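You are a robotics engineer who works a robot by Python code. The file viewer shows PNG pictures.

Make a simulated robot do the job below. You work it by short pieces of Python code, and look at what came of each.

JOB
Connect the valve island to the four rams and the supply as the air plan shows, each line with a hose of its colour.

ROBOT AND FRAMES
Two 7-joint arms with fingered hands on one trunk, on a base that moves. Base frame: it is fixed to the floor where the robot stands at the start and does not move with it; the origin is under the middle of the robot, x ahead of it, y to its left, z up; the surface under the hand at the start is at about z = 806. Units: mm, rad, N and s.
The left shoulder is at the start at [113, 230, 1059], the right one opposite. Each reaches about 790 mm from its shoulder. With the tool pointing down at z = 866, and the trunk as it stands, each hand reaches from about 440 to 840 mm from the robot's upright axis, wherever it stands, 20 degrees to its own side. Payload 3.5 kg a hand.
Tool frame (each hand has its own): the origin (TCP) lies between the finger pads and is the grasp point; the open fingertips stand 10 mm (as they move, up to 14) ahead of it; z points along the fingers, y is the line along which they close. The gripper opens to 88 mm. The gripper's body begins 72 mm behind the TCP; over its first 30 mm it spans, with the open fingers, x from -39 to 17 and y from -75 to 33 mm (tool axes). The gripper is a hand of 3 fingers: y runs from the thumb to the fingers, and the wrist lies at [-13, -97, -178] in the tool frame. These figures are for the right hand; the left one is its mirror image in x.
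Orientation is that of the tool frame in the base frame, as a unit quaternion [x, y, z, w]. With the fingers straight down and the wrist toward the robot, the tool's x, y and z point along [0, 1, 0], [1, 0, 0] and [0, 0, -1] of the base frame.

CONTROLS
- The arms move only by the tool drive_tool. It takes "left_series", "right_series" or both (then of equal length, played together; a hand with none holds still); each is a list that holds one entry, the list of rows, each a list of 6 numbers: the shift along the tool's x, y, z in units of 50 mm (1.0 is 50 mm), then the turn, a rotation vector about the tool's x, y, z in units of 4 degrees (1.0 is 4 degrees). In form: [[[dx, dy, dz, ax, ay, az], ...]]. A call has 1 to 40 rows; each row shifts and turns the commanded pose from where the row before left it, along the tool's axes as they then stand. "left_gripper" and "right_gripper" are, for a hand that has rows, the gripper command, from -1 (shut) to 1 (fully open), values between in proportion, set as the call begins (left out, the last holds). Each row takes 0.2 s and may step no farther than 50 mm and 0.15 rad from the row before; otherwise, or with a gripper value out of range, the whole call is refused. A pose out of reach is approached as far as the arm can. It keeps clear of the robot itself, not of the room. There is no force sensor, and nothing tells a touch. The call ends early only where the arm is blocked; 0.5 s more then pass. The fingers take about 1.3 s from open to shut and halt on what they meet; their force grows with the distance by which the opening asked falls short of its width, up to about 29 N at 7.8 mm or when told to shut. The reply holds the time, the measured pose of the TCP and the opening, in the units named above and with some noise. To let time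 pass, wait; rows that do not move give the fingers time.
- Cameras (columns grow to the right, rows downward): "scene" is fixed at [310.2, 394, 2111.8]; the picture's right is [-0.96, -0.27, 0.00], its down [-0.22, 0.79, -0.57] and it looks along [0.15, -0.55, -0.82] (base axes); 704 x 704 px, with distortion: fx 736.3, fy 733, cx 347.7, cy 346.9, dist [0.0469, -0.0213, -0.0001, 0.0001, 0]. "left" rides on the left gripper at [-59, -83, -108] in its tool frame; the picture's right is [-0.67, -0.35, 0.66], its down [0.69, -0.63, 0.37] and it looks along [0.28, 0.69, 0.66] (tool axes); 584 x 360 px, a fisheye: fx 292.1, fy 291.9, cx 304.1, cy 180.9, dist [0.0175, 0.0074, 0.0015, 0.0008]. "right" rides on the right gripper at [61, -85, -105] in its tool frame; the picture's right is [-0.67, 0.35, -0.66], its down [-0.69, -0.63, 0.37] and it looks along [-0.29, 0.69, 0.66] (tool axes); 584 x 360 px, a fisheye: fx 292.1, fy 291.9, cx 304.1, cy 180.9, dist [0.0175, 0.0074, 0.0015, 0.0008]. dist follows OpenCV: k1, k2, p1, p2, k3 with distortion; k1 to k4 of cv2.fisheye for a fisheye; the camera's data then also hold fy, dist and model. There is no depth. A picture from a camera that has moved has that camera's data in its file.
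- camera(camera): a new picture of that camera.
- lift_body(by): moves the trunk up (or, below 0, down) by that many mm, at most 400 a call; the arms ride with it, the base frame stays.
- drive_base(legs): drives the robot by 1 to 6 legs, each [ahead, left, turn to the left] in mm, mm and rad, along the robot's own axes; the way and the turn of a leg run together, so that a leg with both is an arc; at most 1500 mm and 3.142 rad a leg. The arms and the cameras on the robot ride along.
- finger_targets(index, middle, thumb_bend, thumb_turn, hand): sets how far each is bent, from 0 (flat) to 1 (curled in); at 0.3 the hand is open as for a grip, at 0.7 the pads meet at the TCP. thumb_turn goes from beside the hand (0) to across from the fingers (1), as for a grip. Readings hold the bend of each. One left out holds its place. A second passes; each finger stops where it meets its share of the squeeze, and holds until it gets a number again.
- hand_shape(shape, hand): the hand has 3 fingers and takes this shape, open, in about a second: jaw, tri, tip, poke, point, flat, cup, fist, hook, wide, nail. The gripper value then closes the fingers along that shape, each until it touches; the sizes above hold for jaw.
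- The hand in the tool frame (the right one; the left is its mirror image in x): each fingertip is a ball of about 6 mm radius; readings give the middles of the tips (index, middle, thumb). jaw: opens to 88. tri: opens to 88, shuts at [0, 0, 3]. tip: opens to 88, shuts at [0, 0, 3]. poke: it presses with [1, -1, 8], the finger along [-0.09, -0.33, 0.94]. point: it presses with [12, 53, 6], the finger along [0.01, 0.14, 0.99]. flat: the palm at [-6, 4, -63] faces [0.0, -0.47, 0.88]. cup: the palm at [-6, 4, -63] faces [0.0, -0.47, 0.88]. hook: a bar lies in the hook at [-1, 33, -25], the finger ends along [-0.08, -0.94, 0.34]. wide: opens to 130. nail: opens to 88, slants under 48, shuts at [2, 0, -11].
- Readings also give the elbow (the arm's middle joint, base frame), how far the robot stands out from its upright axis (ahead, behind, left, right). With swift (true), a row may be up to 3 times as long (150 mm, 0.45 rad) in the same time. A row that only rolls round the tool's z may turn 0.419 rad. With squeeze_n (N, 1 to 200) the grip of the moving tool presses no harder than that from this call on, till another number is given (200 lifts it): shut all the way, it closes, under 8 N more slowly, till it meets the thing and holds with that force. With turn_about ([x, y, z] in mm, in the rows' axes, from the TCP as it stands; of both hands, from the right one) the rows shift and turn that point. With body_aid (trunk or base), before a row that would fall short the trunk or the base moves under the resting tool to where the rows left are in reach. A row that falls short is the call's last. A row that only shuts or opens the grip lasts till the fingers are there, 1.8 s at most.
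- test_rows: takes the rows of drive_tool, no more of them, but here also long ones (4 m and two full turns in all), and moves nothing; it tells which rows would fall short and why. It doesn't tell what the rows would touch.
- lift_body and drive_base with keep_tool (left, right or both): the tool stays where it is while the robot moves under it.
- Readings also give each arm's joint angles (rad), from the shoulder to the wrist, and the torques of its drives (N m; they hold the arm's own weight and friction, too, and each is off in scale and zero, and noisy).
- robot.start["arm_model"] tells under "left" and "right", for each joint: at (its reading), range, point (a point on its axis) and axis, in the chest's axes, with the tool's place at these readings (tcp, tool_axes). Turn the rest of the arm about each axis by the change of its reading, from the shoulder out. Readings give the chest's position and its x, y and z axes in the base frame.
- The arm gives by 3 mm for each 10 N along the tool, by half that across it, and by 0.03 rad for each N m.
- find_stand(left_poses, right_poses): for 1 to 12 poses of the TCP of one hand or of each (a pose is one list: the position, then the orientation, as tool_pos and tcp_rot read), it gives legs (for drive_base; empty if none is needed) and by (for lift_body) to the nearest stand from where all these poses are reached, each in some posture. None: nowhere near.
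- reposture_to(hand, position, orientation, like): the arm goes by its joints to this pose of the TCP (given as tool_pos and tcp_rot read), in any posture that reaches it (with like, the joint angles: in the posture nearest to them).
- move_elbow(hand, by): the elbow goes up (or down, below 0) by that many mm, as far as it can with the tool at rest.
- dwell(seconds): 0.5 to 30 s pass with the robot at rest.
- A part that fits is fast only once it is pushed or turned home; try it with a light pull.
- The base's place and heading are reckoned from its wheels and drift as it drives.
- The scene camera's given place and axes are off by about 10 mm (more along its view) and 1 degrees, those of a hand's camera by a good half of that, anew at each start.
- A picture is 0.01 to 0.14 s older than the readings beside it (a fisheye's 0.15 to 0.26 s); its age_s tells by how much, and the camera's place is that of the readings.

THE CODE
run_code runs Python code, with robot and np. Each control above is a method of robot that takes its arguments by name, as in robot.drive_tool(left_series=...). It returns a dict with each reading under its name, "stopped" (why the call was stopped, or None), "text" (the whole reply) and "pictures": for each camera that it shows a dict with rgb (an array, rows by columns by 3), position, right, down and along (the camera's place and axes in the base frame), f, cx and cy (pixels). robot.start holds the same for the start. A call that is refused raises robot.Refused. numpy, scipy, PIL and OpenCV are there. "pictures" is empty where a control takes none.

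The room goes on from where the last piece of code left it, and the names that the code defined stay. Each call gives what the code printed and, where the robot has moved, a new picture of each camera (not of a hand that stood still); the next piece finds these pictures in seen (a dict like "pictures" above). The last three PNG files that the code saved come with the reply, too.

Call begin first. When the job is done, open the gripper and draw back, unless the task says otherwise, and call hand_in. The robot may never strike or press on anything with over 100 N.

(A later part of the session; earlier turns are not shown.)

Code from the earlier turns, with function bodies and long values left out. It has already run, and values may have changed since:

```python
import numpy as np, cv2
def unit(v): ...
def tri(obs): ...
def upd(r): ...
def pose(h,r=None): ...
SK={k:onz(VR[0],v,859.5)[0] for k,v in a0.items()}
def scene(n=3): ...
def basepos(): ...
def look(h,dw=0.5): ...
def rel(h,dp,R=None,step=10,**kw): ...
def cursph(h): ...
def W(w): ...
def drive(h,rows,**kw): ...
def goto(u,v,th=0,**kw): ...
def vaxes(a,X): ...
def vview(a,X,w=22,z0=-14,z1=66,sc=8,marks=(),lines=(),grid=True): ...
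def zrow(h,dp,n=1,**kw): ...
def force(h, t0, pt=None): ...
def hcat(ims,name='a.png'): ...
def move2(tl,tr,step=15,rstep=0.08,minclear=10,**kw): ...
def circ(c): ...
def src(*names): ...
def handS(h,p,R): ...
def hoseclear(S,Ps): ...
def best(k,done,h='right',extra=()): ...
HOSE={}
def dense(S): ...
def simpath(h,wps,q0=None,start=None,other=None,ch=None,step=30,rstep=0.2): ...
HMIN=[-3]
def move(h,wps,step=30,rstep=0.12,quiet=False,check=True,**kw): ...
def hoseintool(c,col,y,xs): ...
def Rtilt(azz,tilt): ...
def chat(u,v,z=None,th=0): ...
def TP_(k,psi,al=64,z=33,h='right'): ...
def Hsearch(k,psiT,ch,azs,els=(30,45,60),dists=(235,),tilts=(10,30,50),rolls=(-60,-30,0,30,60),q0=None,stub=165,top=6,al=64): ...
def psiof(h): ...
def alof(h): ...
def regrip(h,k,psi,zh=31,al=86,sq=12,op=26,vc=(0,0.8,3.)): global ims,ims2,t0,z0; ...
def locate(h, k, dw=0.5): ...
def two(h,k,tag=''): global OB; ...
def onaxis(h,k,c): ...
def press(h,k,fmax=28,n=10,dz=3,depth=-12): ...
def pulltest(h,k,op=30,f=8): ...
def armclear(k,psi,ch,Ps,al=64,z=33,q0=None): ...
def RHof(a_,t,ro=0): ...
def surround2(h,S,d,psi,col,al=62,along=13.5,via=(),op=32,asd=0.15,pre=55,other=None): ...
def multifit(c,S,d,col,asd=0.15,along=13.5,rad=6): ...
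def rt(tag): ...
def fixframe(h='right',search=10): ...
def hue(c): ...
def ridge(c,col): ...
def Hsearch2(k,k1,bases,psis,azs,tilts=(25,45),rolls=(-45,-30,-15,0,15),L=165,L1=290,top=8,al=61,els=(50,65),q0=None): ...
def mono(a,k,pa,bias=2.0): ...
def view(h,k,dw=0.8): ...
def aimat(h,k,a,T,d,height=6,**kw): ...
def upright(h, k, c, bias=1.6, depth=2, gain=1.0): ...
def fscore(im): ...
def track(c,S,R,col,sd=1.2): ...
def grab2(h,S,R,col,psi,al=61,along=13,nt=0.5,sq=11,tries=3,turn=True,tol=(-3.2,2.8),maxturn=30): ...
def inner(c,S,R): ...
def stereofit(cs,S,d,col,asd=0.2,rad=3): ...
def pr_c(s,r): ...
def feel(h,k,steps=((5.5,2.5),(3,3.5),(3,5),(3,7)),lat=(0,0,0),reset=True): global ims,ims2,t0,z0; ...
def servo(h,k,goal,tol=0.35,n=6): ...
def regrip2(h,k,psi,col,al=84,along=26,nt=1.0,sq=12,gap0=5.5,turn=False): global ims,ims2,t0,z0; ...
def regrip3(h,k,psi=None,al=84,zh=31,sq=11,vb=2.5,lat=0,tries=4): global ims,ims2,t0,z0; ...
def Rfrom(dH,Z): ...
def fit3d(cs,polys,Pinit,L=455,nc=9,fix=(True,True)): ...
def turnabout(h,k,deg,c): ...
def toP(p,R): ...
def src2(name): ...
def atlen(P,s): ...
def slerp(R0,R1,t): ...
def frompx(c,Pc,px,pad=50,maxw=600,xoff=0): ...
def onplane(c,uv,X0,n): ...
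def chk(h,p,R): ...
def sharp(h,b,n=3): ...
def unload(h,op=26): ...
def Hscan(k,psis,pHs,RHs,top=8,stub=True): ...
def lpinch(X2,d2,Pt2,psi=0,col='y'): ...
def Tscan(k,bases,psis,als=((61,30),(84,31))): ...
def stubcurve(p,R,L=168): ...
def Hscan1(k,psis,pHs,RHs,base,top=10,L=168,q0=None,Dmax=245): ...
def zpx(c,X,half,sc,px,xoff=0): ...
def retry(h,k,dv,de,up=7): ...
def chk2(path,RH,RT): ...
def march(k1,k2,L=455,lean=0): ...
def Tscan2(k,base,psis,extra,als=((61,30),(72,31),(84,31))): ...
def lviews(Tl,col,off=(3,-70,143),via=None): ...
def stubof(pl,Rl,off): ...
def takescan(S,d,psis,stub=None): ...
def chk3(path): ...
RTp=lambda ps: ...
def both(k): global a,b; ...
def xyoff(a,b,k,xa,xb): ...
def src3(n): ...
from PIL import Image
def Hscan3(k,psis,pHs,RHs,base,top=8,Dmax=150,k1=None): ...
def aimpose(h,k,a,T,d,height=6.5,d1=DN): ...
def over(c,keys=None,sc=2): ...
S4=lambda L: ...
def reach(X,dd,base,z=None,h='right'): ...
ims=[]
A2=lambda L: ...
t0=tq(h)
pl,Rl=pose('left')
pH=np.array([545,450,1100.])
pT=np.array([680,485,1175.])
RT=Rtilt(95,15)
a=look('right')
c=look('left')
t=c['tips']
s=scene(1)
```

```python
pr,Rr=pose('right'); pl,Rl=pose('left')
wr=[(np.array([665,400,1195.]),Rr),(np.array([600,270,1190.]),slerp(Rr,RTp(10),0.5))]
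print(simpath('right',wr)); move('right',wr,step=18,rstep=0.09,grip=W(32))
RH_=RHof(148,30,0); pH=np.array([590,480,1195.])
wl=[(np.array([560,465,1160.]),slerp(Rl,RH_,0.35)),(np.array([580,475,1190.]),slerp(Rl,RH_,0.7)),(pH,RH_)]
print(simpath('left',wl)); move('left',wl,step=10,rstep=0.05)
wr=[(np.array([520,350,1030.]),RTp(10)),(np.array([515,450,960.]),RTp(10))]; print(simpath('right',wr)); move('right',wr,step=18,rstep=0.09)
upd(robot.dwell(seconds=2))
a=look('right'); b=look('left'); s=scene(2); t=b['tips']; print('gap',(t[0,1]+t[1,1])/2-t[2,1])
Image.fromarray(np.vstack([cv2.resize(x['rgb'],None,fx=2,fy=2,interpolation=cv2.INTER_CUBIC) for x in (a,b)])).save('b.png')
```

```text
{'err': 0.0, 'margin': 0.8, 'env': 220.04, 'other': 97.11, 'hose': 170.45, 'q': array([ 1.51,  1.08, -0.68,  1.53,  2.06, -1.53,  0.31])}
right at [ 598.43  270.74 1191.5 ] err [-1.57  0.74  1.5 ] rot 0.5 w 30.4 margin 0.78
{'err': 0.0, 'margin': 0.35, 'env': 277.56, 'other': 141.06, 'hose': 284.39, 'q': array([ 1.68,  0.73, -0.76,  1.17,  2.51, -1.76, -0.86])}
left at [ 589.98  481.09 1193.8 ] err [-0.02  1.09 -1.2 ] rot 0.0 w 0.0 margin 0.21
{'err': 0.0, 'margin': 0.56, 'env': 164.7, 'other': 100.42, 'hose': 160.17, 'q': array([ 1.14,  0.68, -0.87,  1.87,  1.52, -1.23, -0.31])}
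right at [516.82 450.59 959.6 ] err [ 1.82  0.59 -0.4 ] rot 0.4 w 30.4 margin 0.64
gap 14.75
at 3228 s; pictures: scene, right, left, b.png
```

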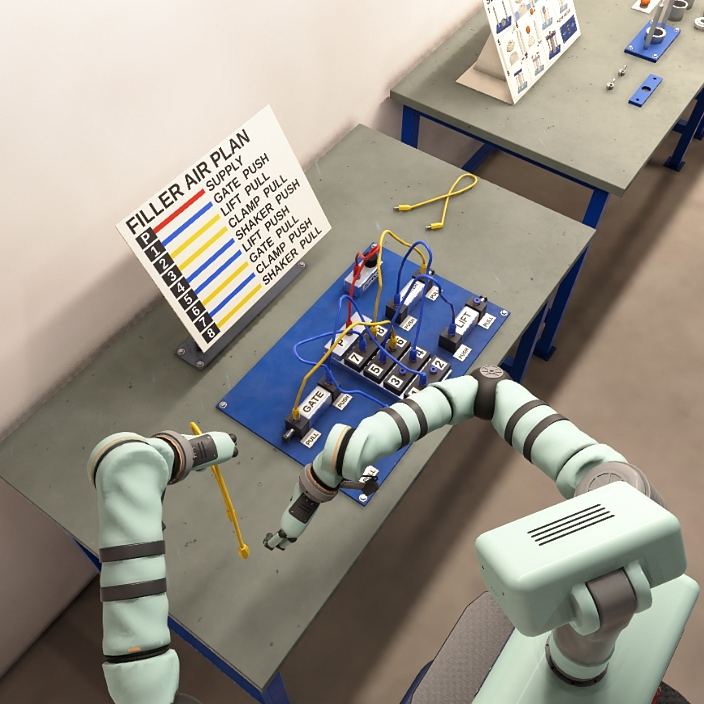

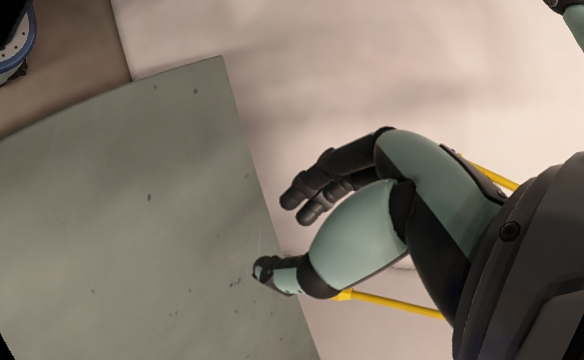

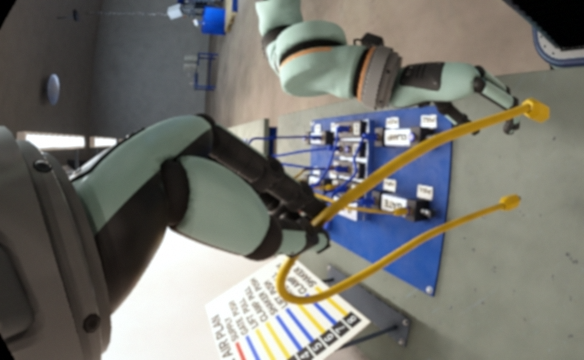

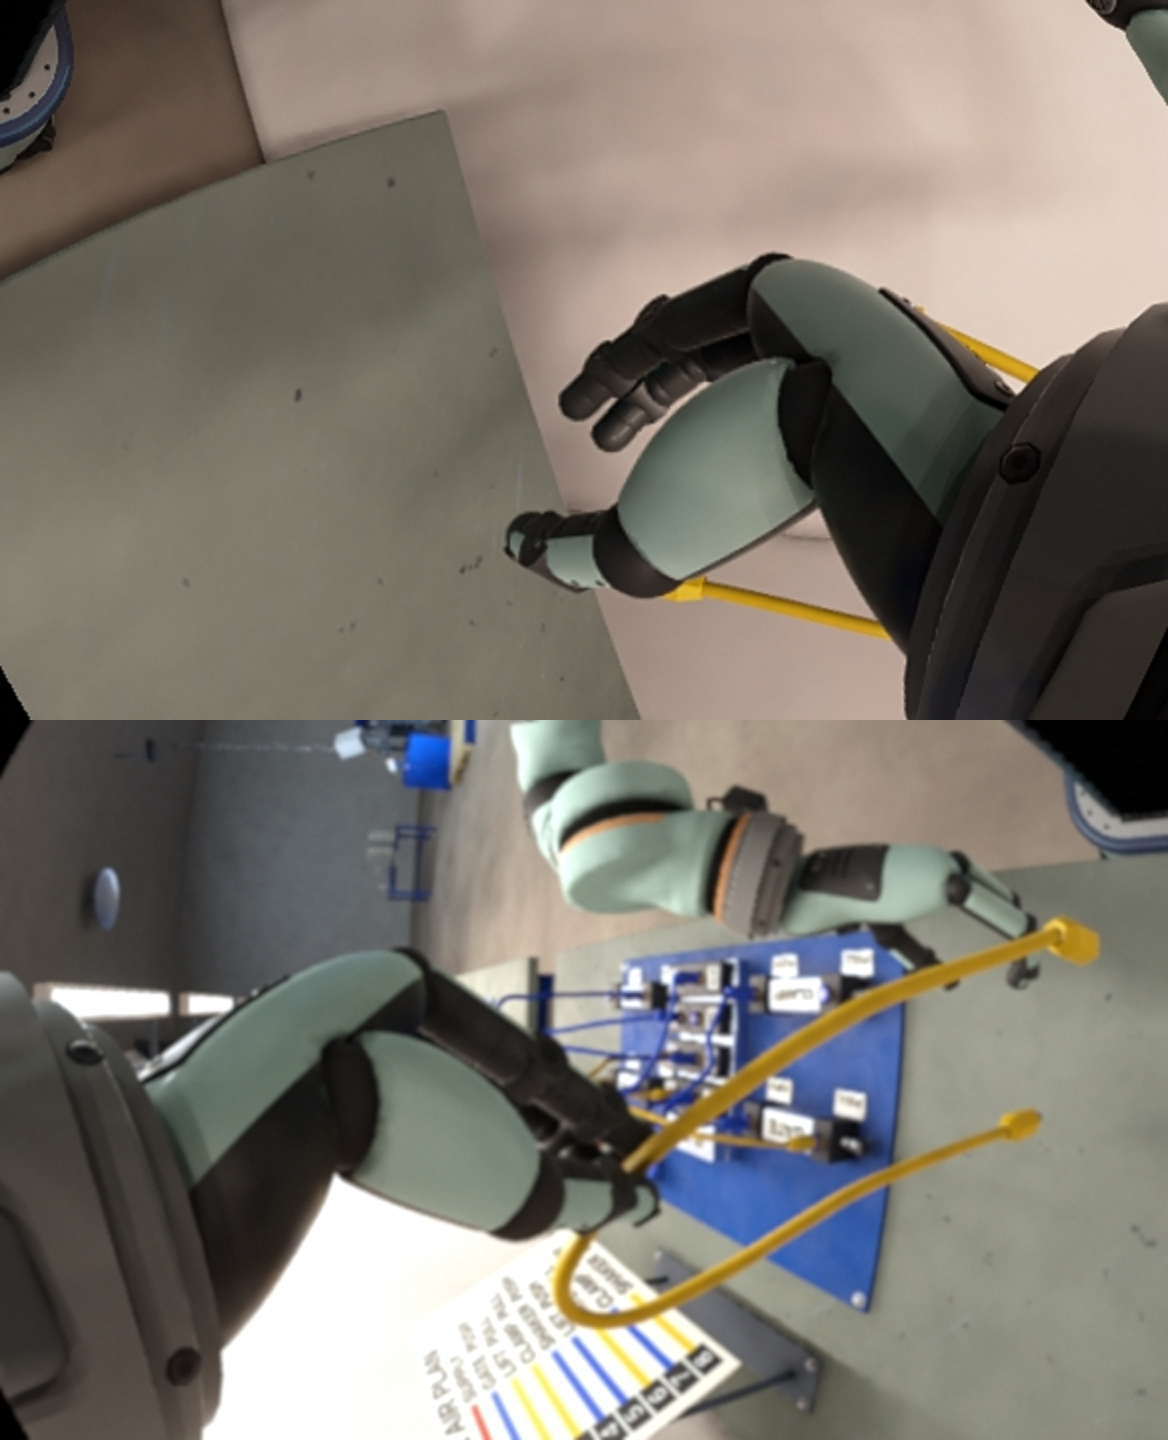

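```python
Tt,e=tri([(a,(705/2,588/2)),(b,(1003/2,(1130-720)/2)),(s,(229,508))]); print(Tt,e)
Ts,e=tri([(b,(1055/2,(936-720)/2)),(s,(243,545))]); print(Ts,e); pl,Rl=pose('left'); offS=Ts-pl; print(offS,Tt-pl)
Tu,e=tri([(a,(820/2,617/2)),(b,(925/2,(1160-720)/2))]); print(Tu,e,unit(Tt-Tu))
d=unit(np.array([-0.08,0.03,-1])); S=Tt+30*d
takescan(S,d,[-20,-10,0,10,25],stubof(pl,Rl,offS))
```

```text
[597.93 479.96 979.34] [ 0.31  0.86 -0.69  0.81  1.1   3.44]
[ 515.66  532.82 1058.62] [-1.38  0.47 -0.7   2.81]
[ -73.81   50.64 -135.78] [   8.46   -2.22 -215.06]
[ 604.77  473.54 1025.67] [ 3.17  6.62  8.48 -3.5 ] [-0.14  0.14 -0.98]
-20 e 0.0 m 0.89 other 39 stub 36 hoses 155 env 153
-10 e 0.0 m 0.91 other 43 stub 47 hoses 147 env 153
0 e 0.0 m 0.90 other 47 stub 44 hoses 140 env 153
10 e 0.0 m 0.88 other 52 stub 43 hoses 135 env 152
25 e 0.0 m 0.80 other 60 stub 44 hoses 130 env 152
at 3228 s; pictures: none, as the robot has not moved
```

```python
S,R=surround2('right',S,d,0,'y',pre=50)[:2]
```

```text
plug [596.19 480.95 947.72] [-0.12 -0.02 -0.99] n,y,along [-4.35  1.64  3.41] d tool [ 0.5  -0.05  0.87] rms 0.14 [100] roll 8 [94, 90, 89, 93, 81]
at 3232 s; pictures: scene, right, a.png
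```

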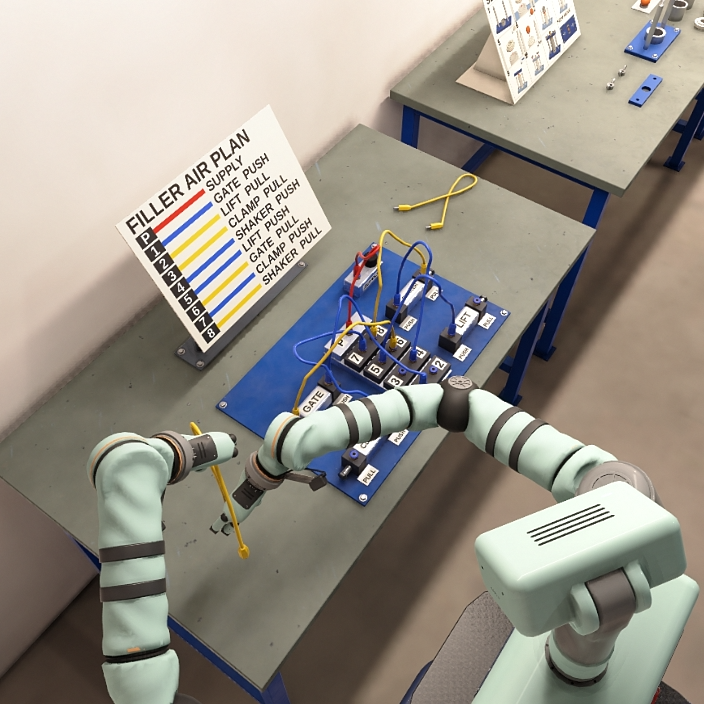

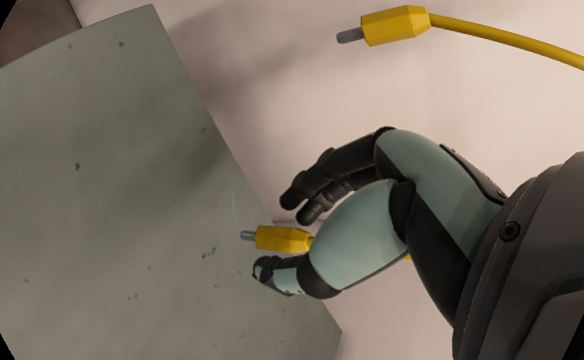

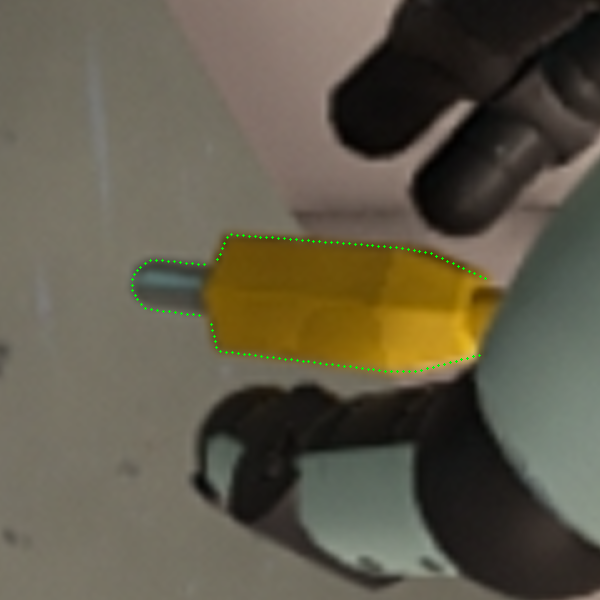

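```python
r_=grab2('right',S,R,'y',0,nt=0.1,tol=(-1.8,2.6),rmax=0.32)
```

```text
turn 21
 n,y,along [ 0.51 -1.43 -0.32] rms 0.15 [129] d [0.5  0.01 0.87] roll 34
closed [  7.2   7.2   3.3  -6.7   4.5   2.5  -1.5 -13.2   1.8] diff 2.7
fit [593.87 481.47 948.43] [-0.11 -0.   -0.99] rms 0.15 [100] roll 33 [(114, 0.0, 33), (103, -1.3, 28), (81, -11.6, 7)]
 n,y,along [ 1.48 -1.84 -1.06] rms 0.16 [129] d [0.49 0.02 0.87] roll 33
 n,y,along [ 0.04 -0.44 -0.77] rms 0.16 [128] d [0.49 0.02 0.87] roll 32
closed [  7.3   8.    3.   -6.5   9.7   3.6   1.1 -11.5   2.7] diff -1.7
firm [  7.8   6.8   3.1  -8.2   9.1   2.9   0.8 -11.5   2.9]
at 3247 s; pictures: scene, right, a.png
```

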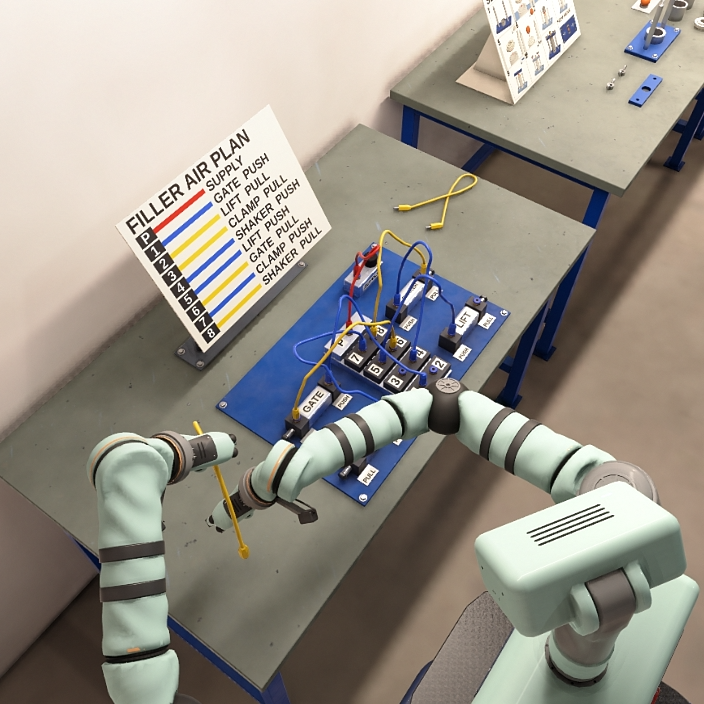

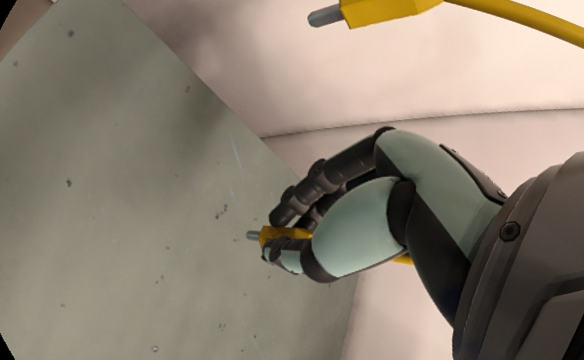

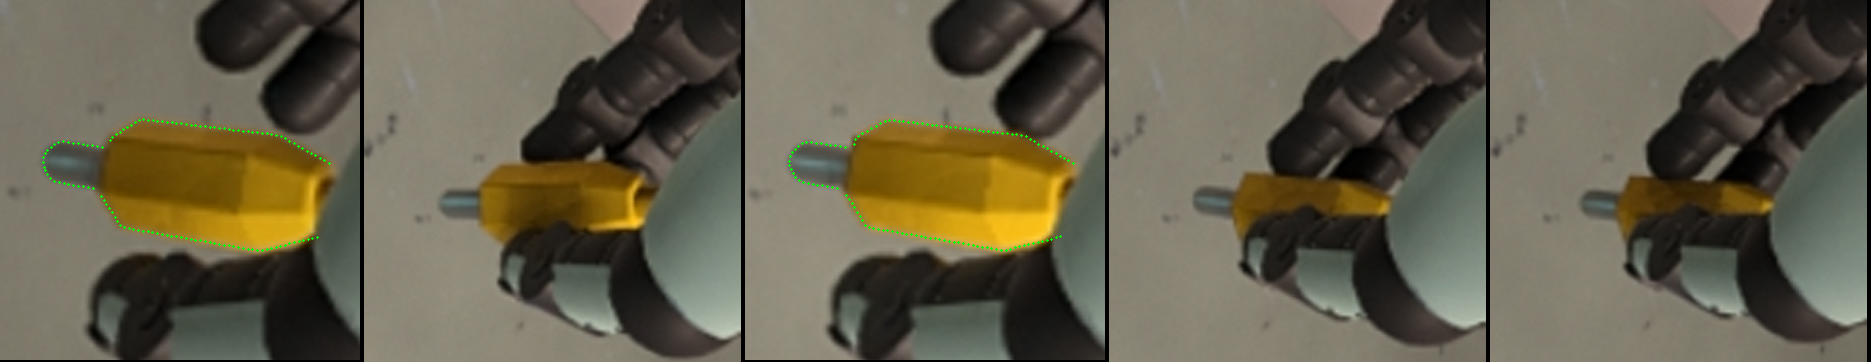

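```python
bp=basepos()[0]; RH_=RHof(158,30,5)
pHc=np.array([bp[0]+520,bp[1]+80,1205.]); pTc=np.array([bp[0]+535,bp[1]+10,1000.])
chk3([(pHc,RH_,pTc,RTp(-35))])
move2((pHc,RH_),(pTc,RTp(-35)),step=8,rstep=0.05)
a=look('right'); b=look('left'); print(a['tips'].ravel(),b['tips'].ravel())
for v in (300,200,120,60,0):
    sh=np.array([-35-bp[0],v-bp[1],0]); f=lambda S_:min([(round(hoseclear(dense(S_+np.r_[sh,0]),[P])),kk) for kk,P in HOSE.items()])
    print(v,f(cursph('left')),f(cursph('right')))
```

```text
[ 542.19  516.4  1205.  ] [ 557.  446. 1000.] e 0 0 m 0.42 0.68 other 60 (382, '6') (173, '6') D 203 stub 70
move2 clear 32 170 [ 0.78 -1.64  0.  ] [-0.18 -0.66  0.3 ]
[  7.2   6.3   2.9  -8.2   9.1   2.9  -0.5 -10.7   3.5] [-8.4  5.4  4.   7.4  4.3  4.3  0.  -9.9  4.1]
300 (294, '6') (167, '7')
200 (230, '6') (110, '7')
120 (194, '6') (86, '7')
60 (175, '6') (85, '6')
0 (167, '6') (76, '5')
at 3251 s; pictures: scene, right, left
```

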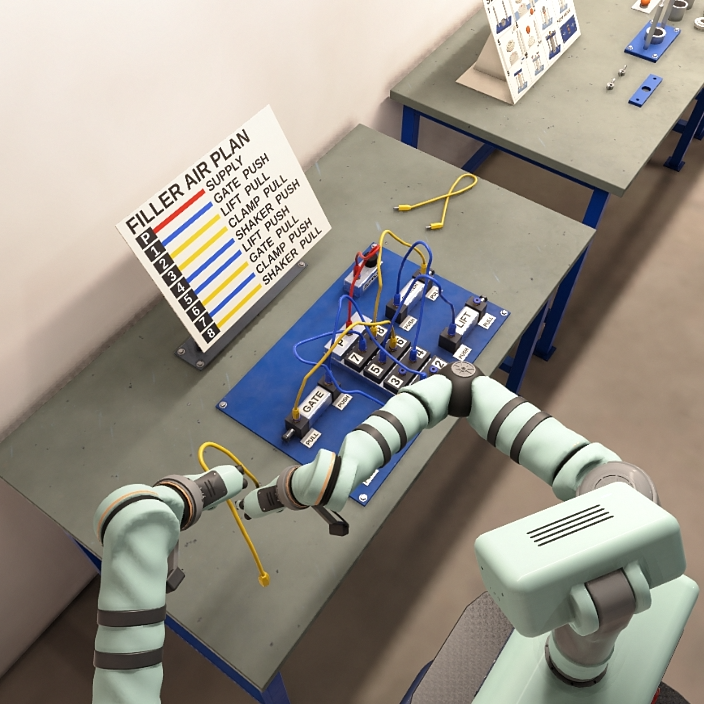

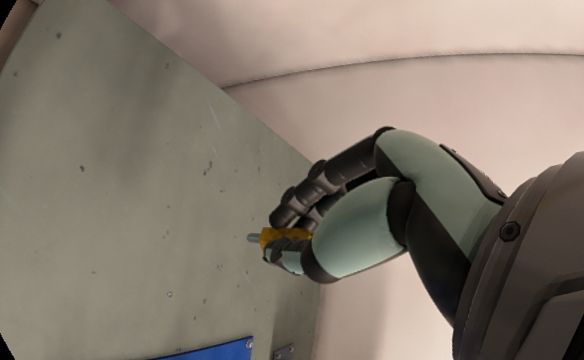

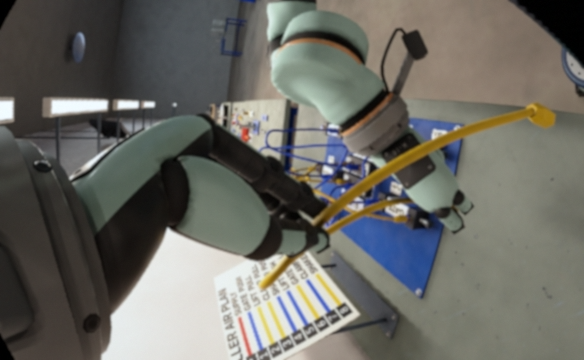

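```python
goto(-35,436); goto(-35,-15); _=fixframe('right')
goto(25,15,keep_tool='both'); _=fixframe('right')
a=look('right'); b=look('left'); print(a['tips'].ravel(),b['tips'].ravel(),pose('left')[0],pose('right')[0])
k='3'; RT=RTp(-42); RH_=RHof(160,30,8)
path=[((505,85,1160),RH_,(525,-8,958),RT),((520,100,1115),RH_,(548,-2,922),RT),((530,108,1095),RH_,TP_(k,-42,61,47)[0],RT)]
chk3(path); print(np.linalg.norm(np.array([530,108,1080])-SK[k]-[0,0,30]))
```

```text
base (array([-36.9, 439.9]), np.float64(0.4314766494109808)) None
base (array([-40.  , -13.79]), np.float64(-0.14148114571984297)) None
right refine [('2', 0.92), ('3', 0.91), ('Cl', 0.79)] [-2.24 -4.59  0.12] 0.17
frame moved by [-2.24 -4.59  0.  ]
base (array([27.43, 15.52]), np.float64(-0.42796004328525483)) None
right refine [('2', 0.92), ('3', 0.91), ('Cl', 0.79)] [ 1.12 -0.16 -0.36] 0.2
frame moved by [ 1.12 -0.16  0.  ]
[  8.2   7.    3.7  -6.1   8.8   2.7   1.8 -10.4   3.1] [-8.4  5.4  4.   6.8  4.5  3.8  0.  -9.9  4.1] [ 483.87   58.83 1206.3 ] [ 496.35   -9.17 1001.8 ]
[ 505.   85. 1160.] [525.  -8. 958.] e 0 0 m 0.51 0.49 other 64 (120, '6') (40, '1') D 210 stub 80
[ 520.  100. 1115.] [548.  -2. 922.] e 0 0 m 0.59 0.61 other 62 (81, '6') (3, '1') D 207 stub 84
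[ 530.  108. 1095.] [555.  12. 911.] e 0 0 m 0.62 0.69 other 56 (65, '6') (-4, '1') D 196 stub 77
213.413454231677
at 3260 s; pictures: scene, right, left
```

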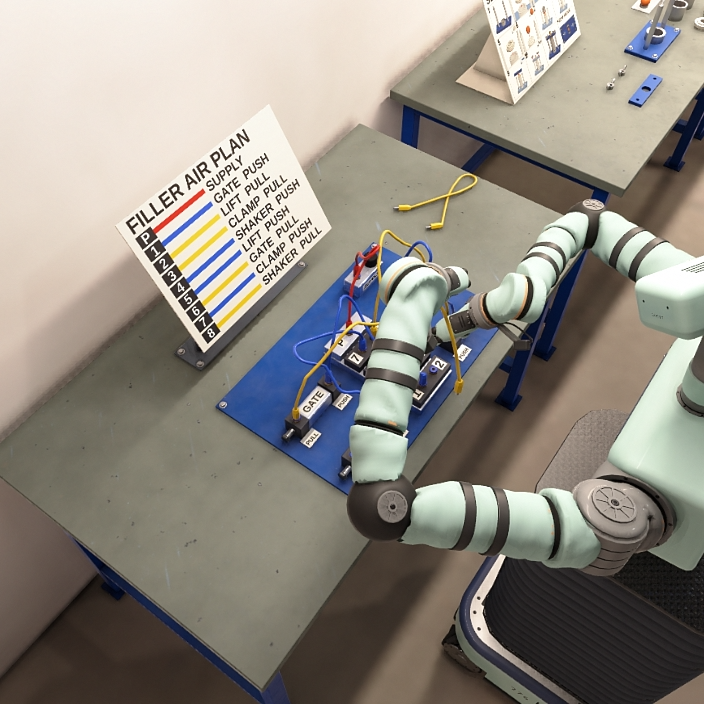

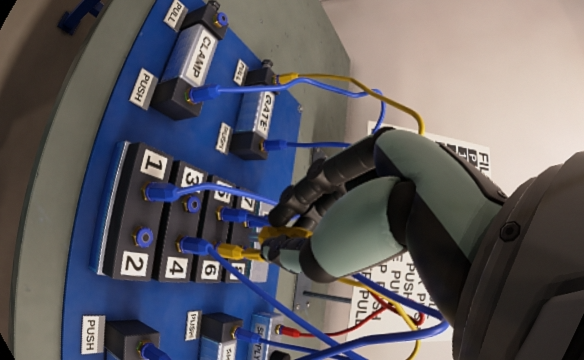

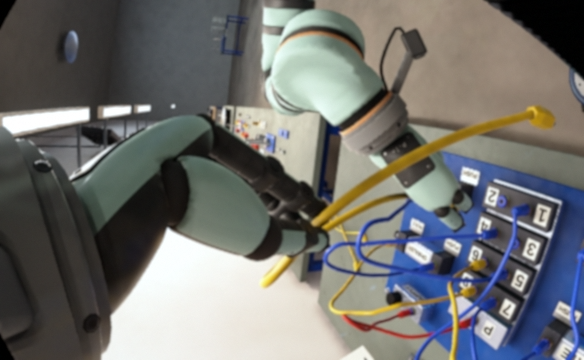

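```python
HMIN[0]=-40
path=[((505,85,1160),RH_,(525,-8,958),RT),((520,100,1112),RH_,(546,-1,918),RT),((527,106,1096),RH_,(551,1,904),RT),((530,108,1092),RH_,TP_(k,-42,61,41)[0],RT)]
for w in path: move2((np.array(w[0],float),w[1]),(np.array(w[2],float),w[3]),step=6,rstep=0.05)
a=view('right',k); b=view('left',k); print(a['fp'],a['tips'].ravel(),a.get('used'),b.get('used'),vaxes(a,SK[k]),vaxes(b,SK[k]))
hcat([vview(a,SK[k],z1=65,z0=-10,w=20,sc=9),vview(sharp('left',b,2),SK[k],z1=65,z0=-10,w=20,sc=9)])
```

```text
move2 clear 60 102 [0.34 2.25 0.1 ] [0.98 0.31 0.2 ]
move2 clear 63 62 [-0.39 -2.03 -0.3 ] [ 0.81 -0.15 -1.5 ]
move2 clear 63 48 [-0.9  -1.36  1.6 ] [-0.46 -0.13  0.7 ]
move2 clear 57 48 [ 0.87  3.63 -1.1 ] [-0.68  0.09 -0.08]
[554.3   11.22 905.14] [  6.3   5.    3.3  -6.2   9.1   3.6   1.1 -11.6   2.9] ['2'] [] (array([-0.07, -1.  , -0.  ]), array([ 1.  , -0.07,  0.  ])) (array([-0.94, -0.34, -0.  ]), array([ 0.34, -0.94,  0.  ]))
at 3271 s; pictures: scene, right, left, a.png
```

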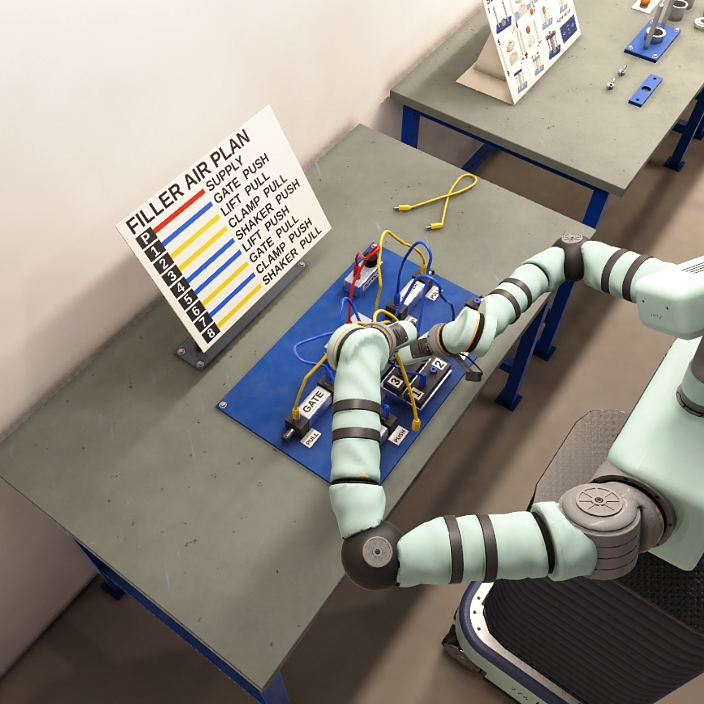

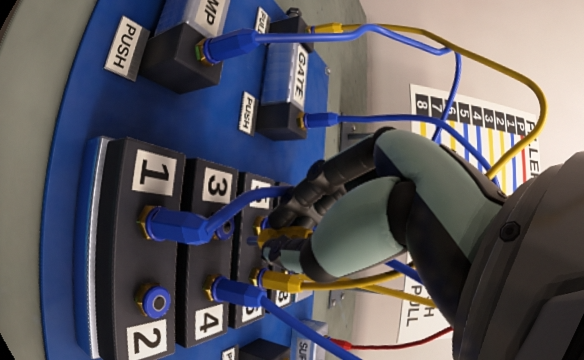

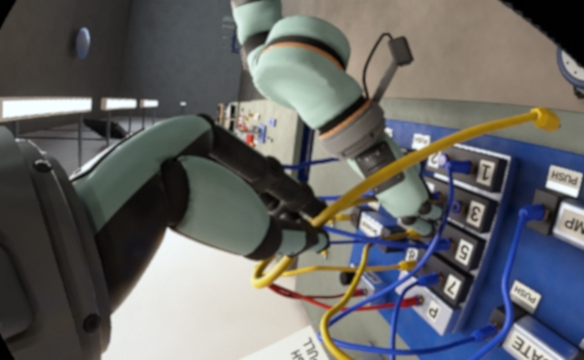

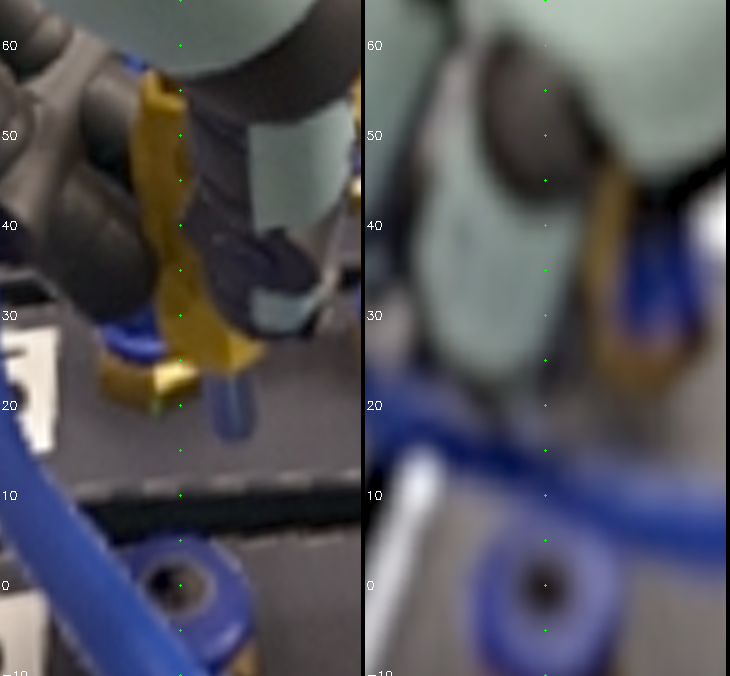

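```python
T,d=mono(a,k,(5.7,18.9,-0.3,56.5),bias=0); print(T-SK[k],d)
p_,R_=aimpose('right',k,a,T,d,7); chk3([(*pose('left'),p_,R_)]); chk('right',p_,R_); print(R_[:,2])
aimat('right',k,a,T,d,7.5,check=False)
rel('left',[0,0,-8],step=5)
both(k); print(a.get('used'),a['fp']+a['fR']@circ(a)-SK[k])
```

```text
mono tip [ 2.92 -6.46 13.96] d [ 0.09 -0.16 -0.98] centre off plane 1.5
[ 2.92 -6.46 13.96] [ 0.09 -0.16 -0.98]
[ 530.84  111.41 1090.9 ] [554.  13. 899.] e 0 0 m 0.57 0.70 other 73 (64, '6') (-5, '1') D 204 stub 97
[554.17  12.95 899.12] e 0.0 m 0.70 env 25 {'8': 94, 'P': 125, '1': -5, '7': 71, '6': 38, '4': 18, '5': 24}
[ 0.28 -0.18 -0.94]
left at [ 530.38  109.21 1084.  ] err [-0.5 -2.1  1.2] rot 0.1 w 0.0 margin 0.48
[  6.3   5.    3.3  -6.2   9.1   3.6   1.1 -11.6   2.9] clear 70 (array([ 0.02, -1.  ,  0.  ]), array([1.  , 0.02, 0.  ])) (array([-0.94, -0.34, -0.  ]), array([ 0.34, -0.94,  0.  ]))
['2'] [ 0.11 -2.94 36.01]
at 3276 s; pictures: scene, right, left, a.png
```

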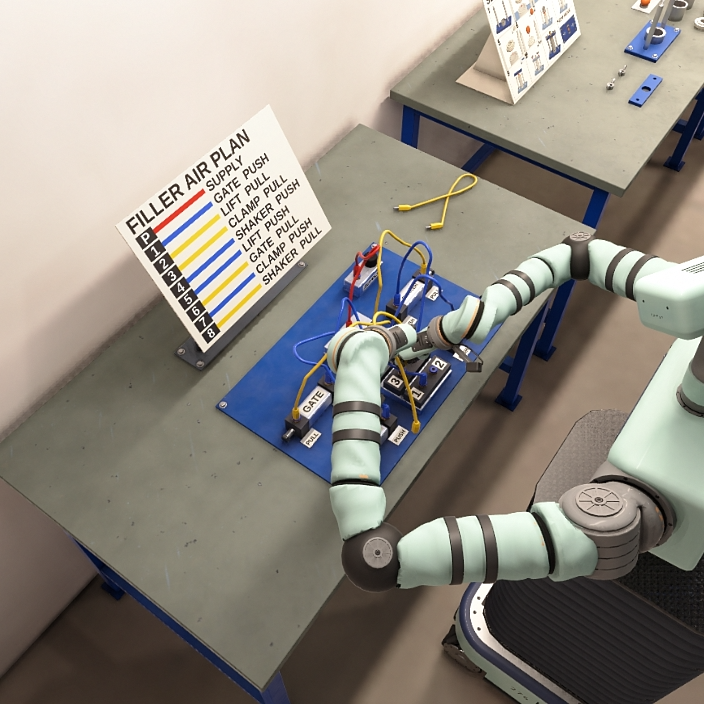

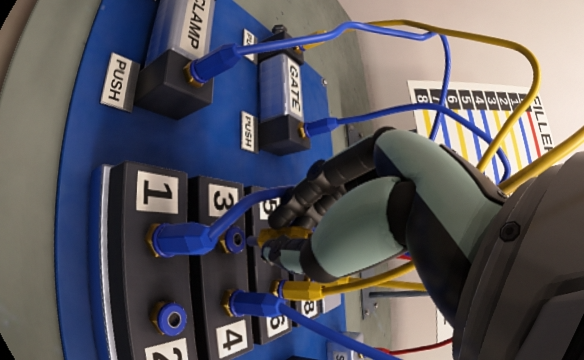

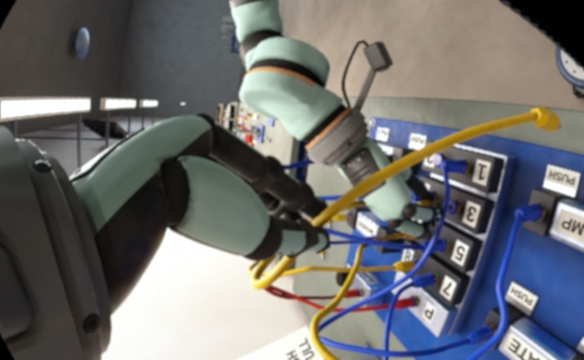

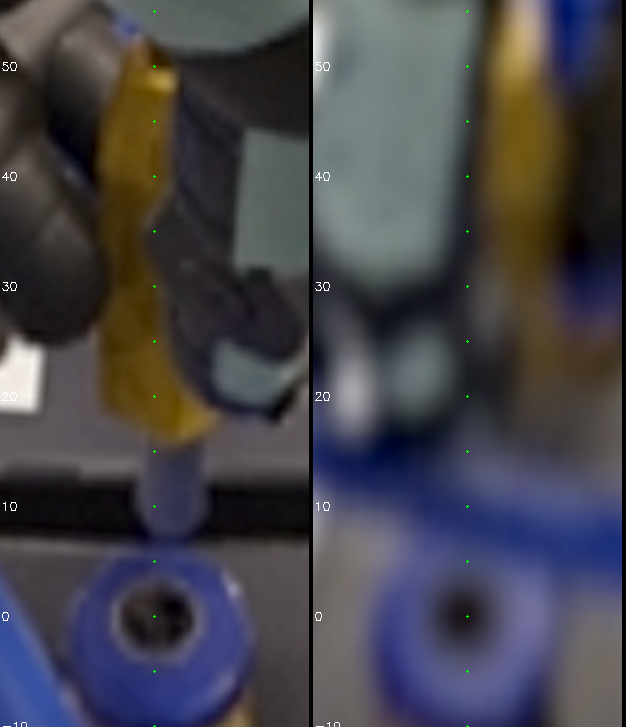

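```python
c=servo('right',k,a['fp']+[0,1.5,-1.5],tol=0.35); Image.fromarray(vview(c,SK[k],z1=50,z0=-12,w=12,sc=10)).save('b.png')
h='right'; c,F=feel(h,k,steps=((4.5,2.5),(3,3.5),(3,5),(3,7)))
```

```text
servo 2 [-0.05 -0.25 -0.36]
dp [-0.69  0.71 -4.9 ] F [ 0.7  0.4 -0.7] [  5.    9.1 -11.6]
dp [-1.4   0.33 -6.6 ] F [ 0.9  0.2 -0.2] [  5.    9.1 -11.6]
dp [-2.01  0.54 -8.5 ] F [-0.3 -0.   1.4] [  5.    9.1 -11.6]
dp [ -1.21   0.09 -11.8 ] F [-0.4  0.2  4.3] [  4.2   9.1 -11.6]
at 3284 s; pictures: scene, right, b.png, a.png
```

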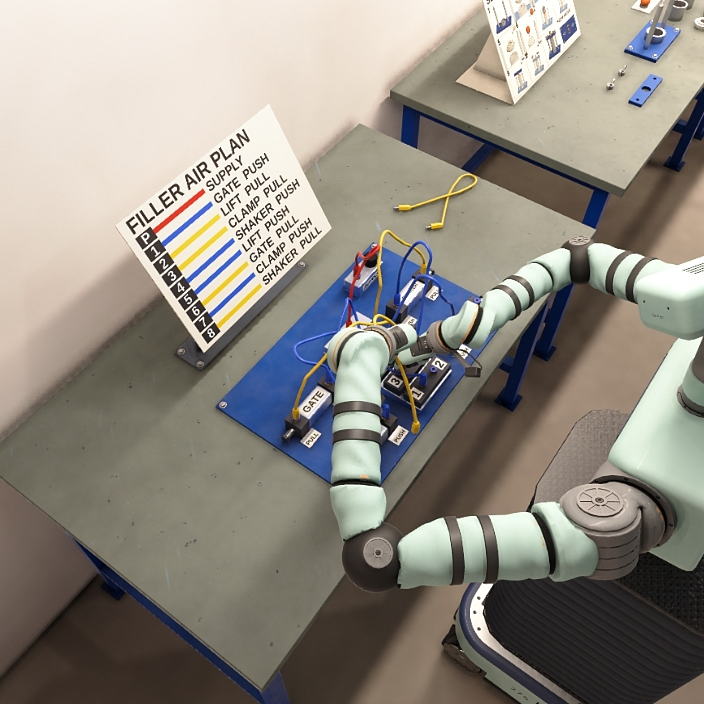

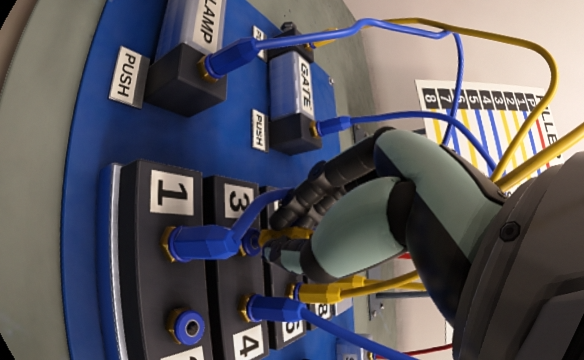

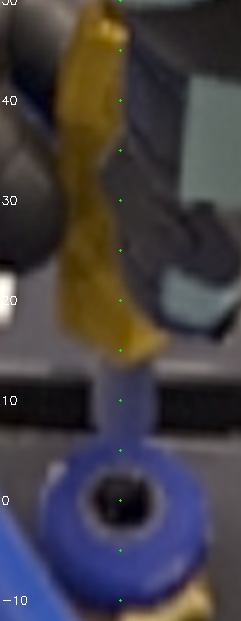

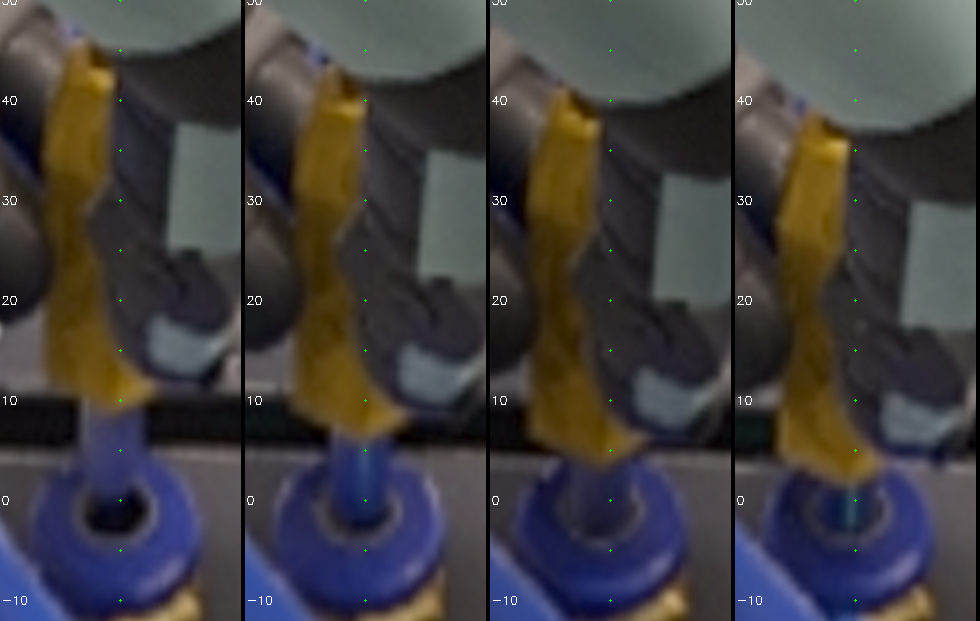

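```python
c,F=feel(h,k,steps=((2.5,7),(2.5,8)),reset=False)
b=view('left',k); L1=vview(sharp('left',b,2),SK[k],z1=50,z0=-12,w=14,sc=10)
hcat([vview(c,SK[k],z1=50,z0=-12,w=14,sc=10),L1]); print(c['fp']+c['fR']@circ(c)-SK[k],c['tips'].ravel())
for psi,al in [(-42,76),(-45,80),(-50,82),(-35,76)]:
    p_,R_=TP_(k,psi,al,31); chk(h,p_,R_)
```

```text
dp [ -1.23   0.72 -13.8 ] F [-0.1  1.   3.5] [  4.2   9.1 -11.6]
dp [ -2.16  -0.8  -14.8 ] F [-0.4  0.4  7.6] [  5.    9.1 -11.6]
[-1.57 -0.07 19.24] [  6.1   5.    1.7  -6.2   9.1   3.6   1.1 -11.6   2.9]
[555.91  11.97 895.02] e 0.0 m 0.77 env 22 {'8': 90, 'P': 121, '1': -6, '7': 68, '6': 34, '4': 16, '5': 18}
[556.07  11.85 895.06] e 0.0 m 0.79 env 22 {'8': 86, 'P': 117, '1': -7, '7': 65, '6': 29, '4': 17, '5': 11}
[556.19  11.78 895.07] e 0.0 m 0.79 env 22 {'8': 83, 'P': 114, '1': -9, '7': 62, '6': 25, '4': 19, '5': 12}
[555.82  11.95 895.02] e 0.0 m 0.78 env 22 {'8': 94, 'P': 125, '1': -4, '7': 69, '6': 36, '4': 13, '5': 8}
at 3288 s; pictures: scene, right, a.png
```

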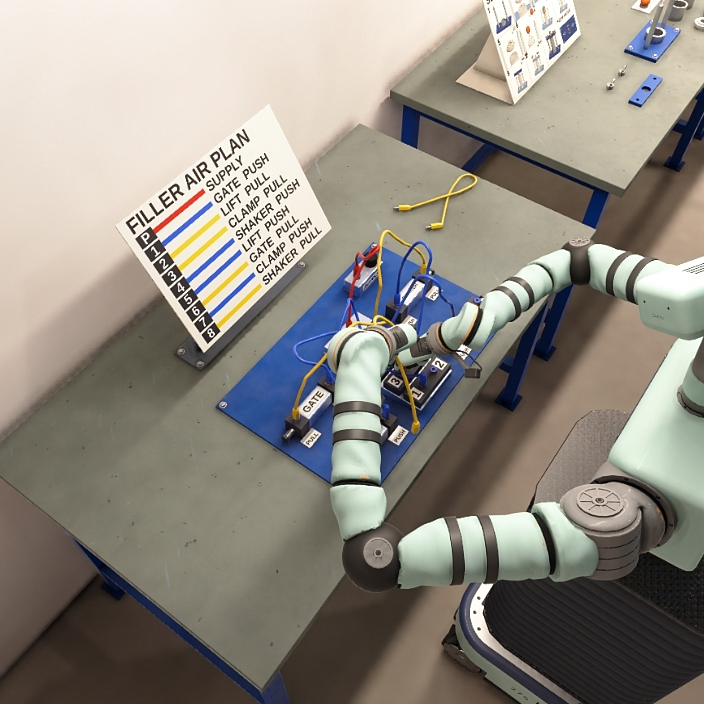

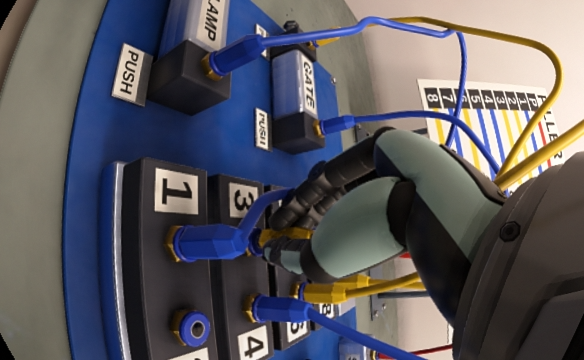

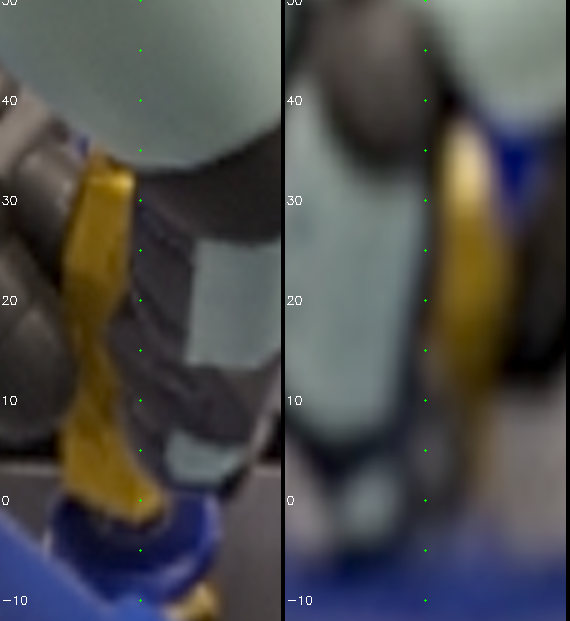

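```python
zrow(h,[2.2,0,-1.0],2); c=locate(h,k); print(force(h,t0),c['fp']+c['fR']@circ(c)-SK[k]); A0=vview(c,SK[k],z1=48,w=16,sc=6)
c=unload(h,op=24); A1=vview(c,SK[k],z1=48,w=16,sc=6)
c,F=regrip3(h,k,-42,al=80,zh=30.5,sq=12,vb=1.6,lat=0)
b=view('left',k)
print(c['fp']+c['fR']@circ(c)-SK[k],vaxes(c,SK[k]))
hcat([A0,A1]+ims+[vview(sharp('left',b,2),SK[k],z1=48,w=16,sc=6)])
```

```text
[-2.55 -0.03  8.32] [-0.13  0.33 18.98]
shut dp [ 0.2  -0.25  0.5 ] F [0.1 1.  2.2] [  8.8   4.6   4.6  -7.8   6.8   2.5  -0.4 -11.    4. ]
[ 1.37  0.05 29.86] (array([ 0.09, -1.  ,  0.  ]), array([1.  , 0.09, 0.  ]))
at 3299 s; pictures: scene, right, a.png
```

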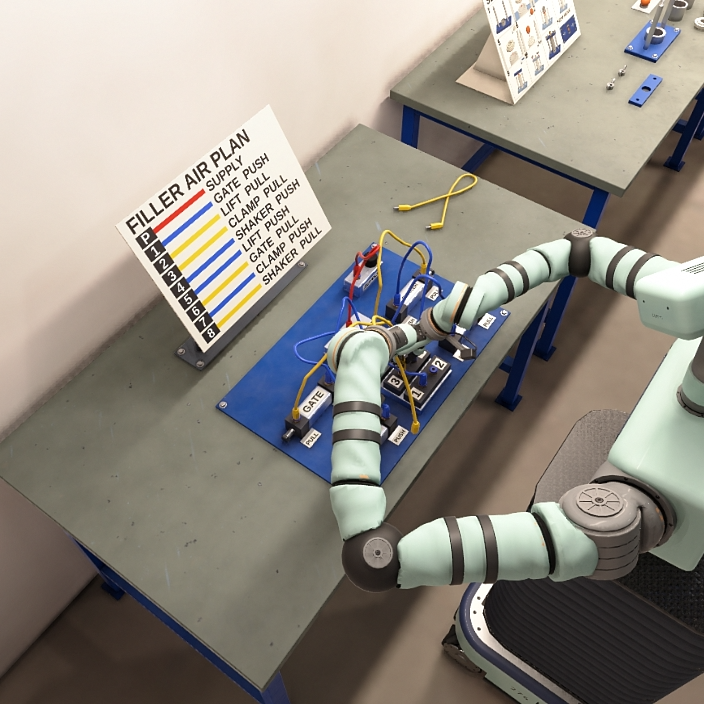

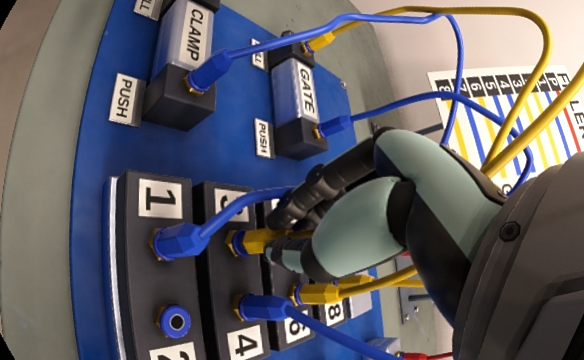

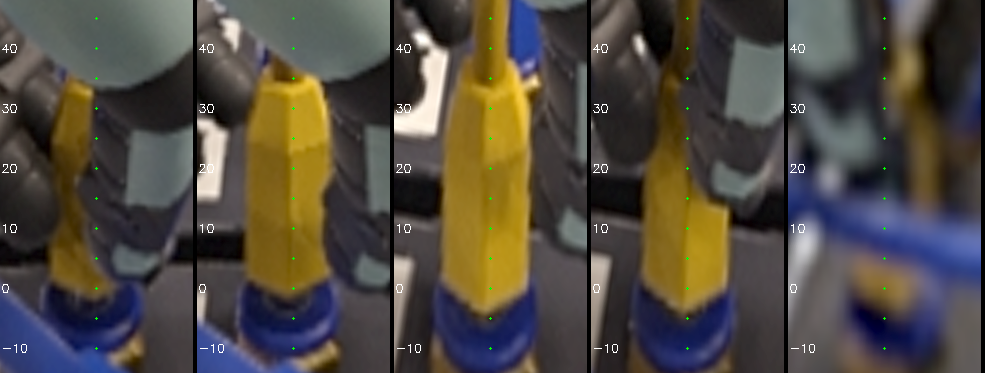

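```python
zrow(h,[-0.8,0.3,-1.5],2); ims=[]; c,F=two(h,k,'shifted'); print(c['fp']+c['fR']@circ(c)-SK[k])
c,F=press(h,k,fmax=20,depth=-9); print(c['fp']+c['fR']@circ(c)-SK[k]); hcat(ims)
```

```text
shifted dp [-0.25 -0.2   0.3 ] F [0.6 1.  7.1] [  8.8   4.6   4.6  -7.4   6.8   4.8  -0.7 -10.1   2.8]
[ 1.27  0.48 28.74]
press ['-1.0/11N(-0,-0)', '-2.0/14N(-0,-0)', '-7.5/12N(1,1)', '-7.6/18N(-1,-0)', '-8.1/23N(-1,-1)']
pressed dp [-1.24  1.04 -8.1 ] F [-1.2 -0.5 22.7] [  8.4   3.4   3.4  -8.9   6.9   2.3  -0.7 -11.2   3. ]
[ 0.99  1.1  22.71]
at 3306 s; pictures: scene, right, a.png
```

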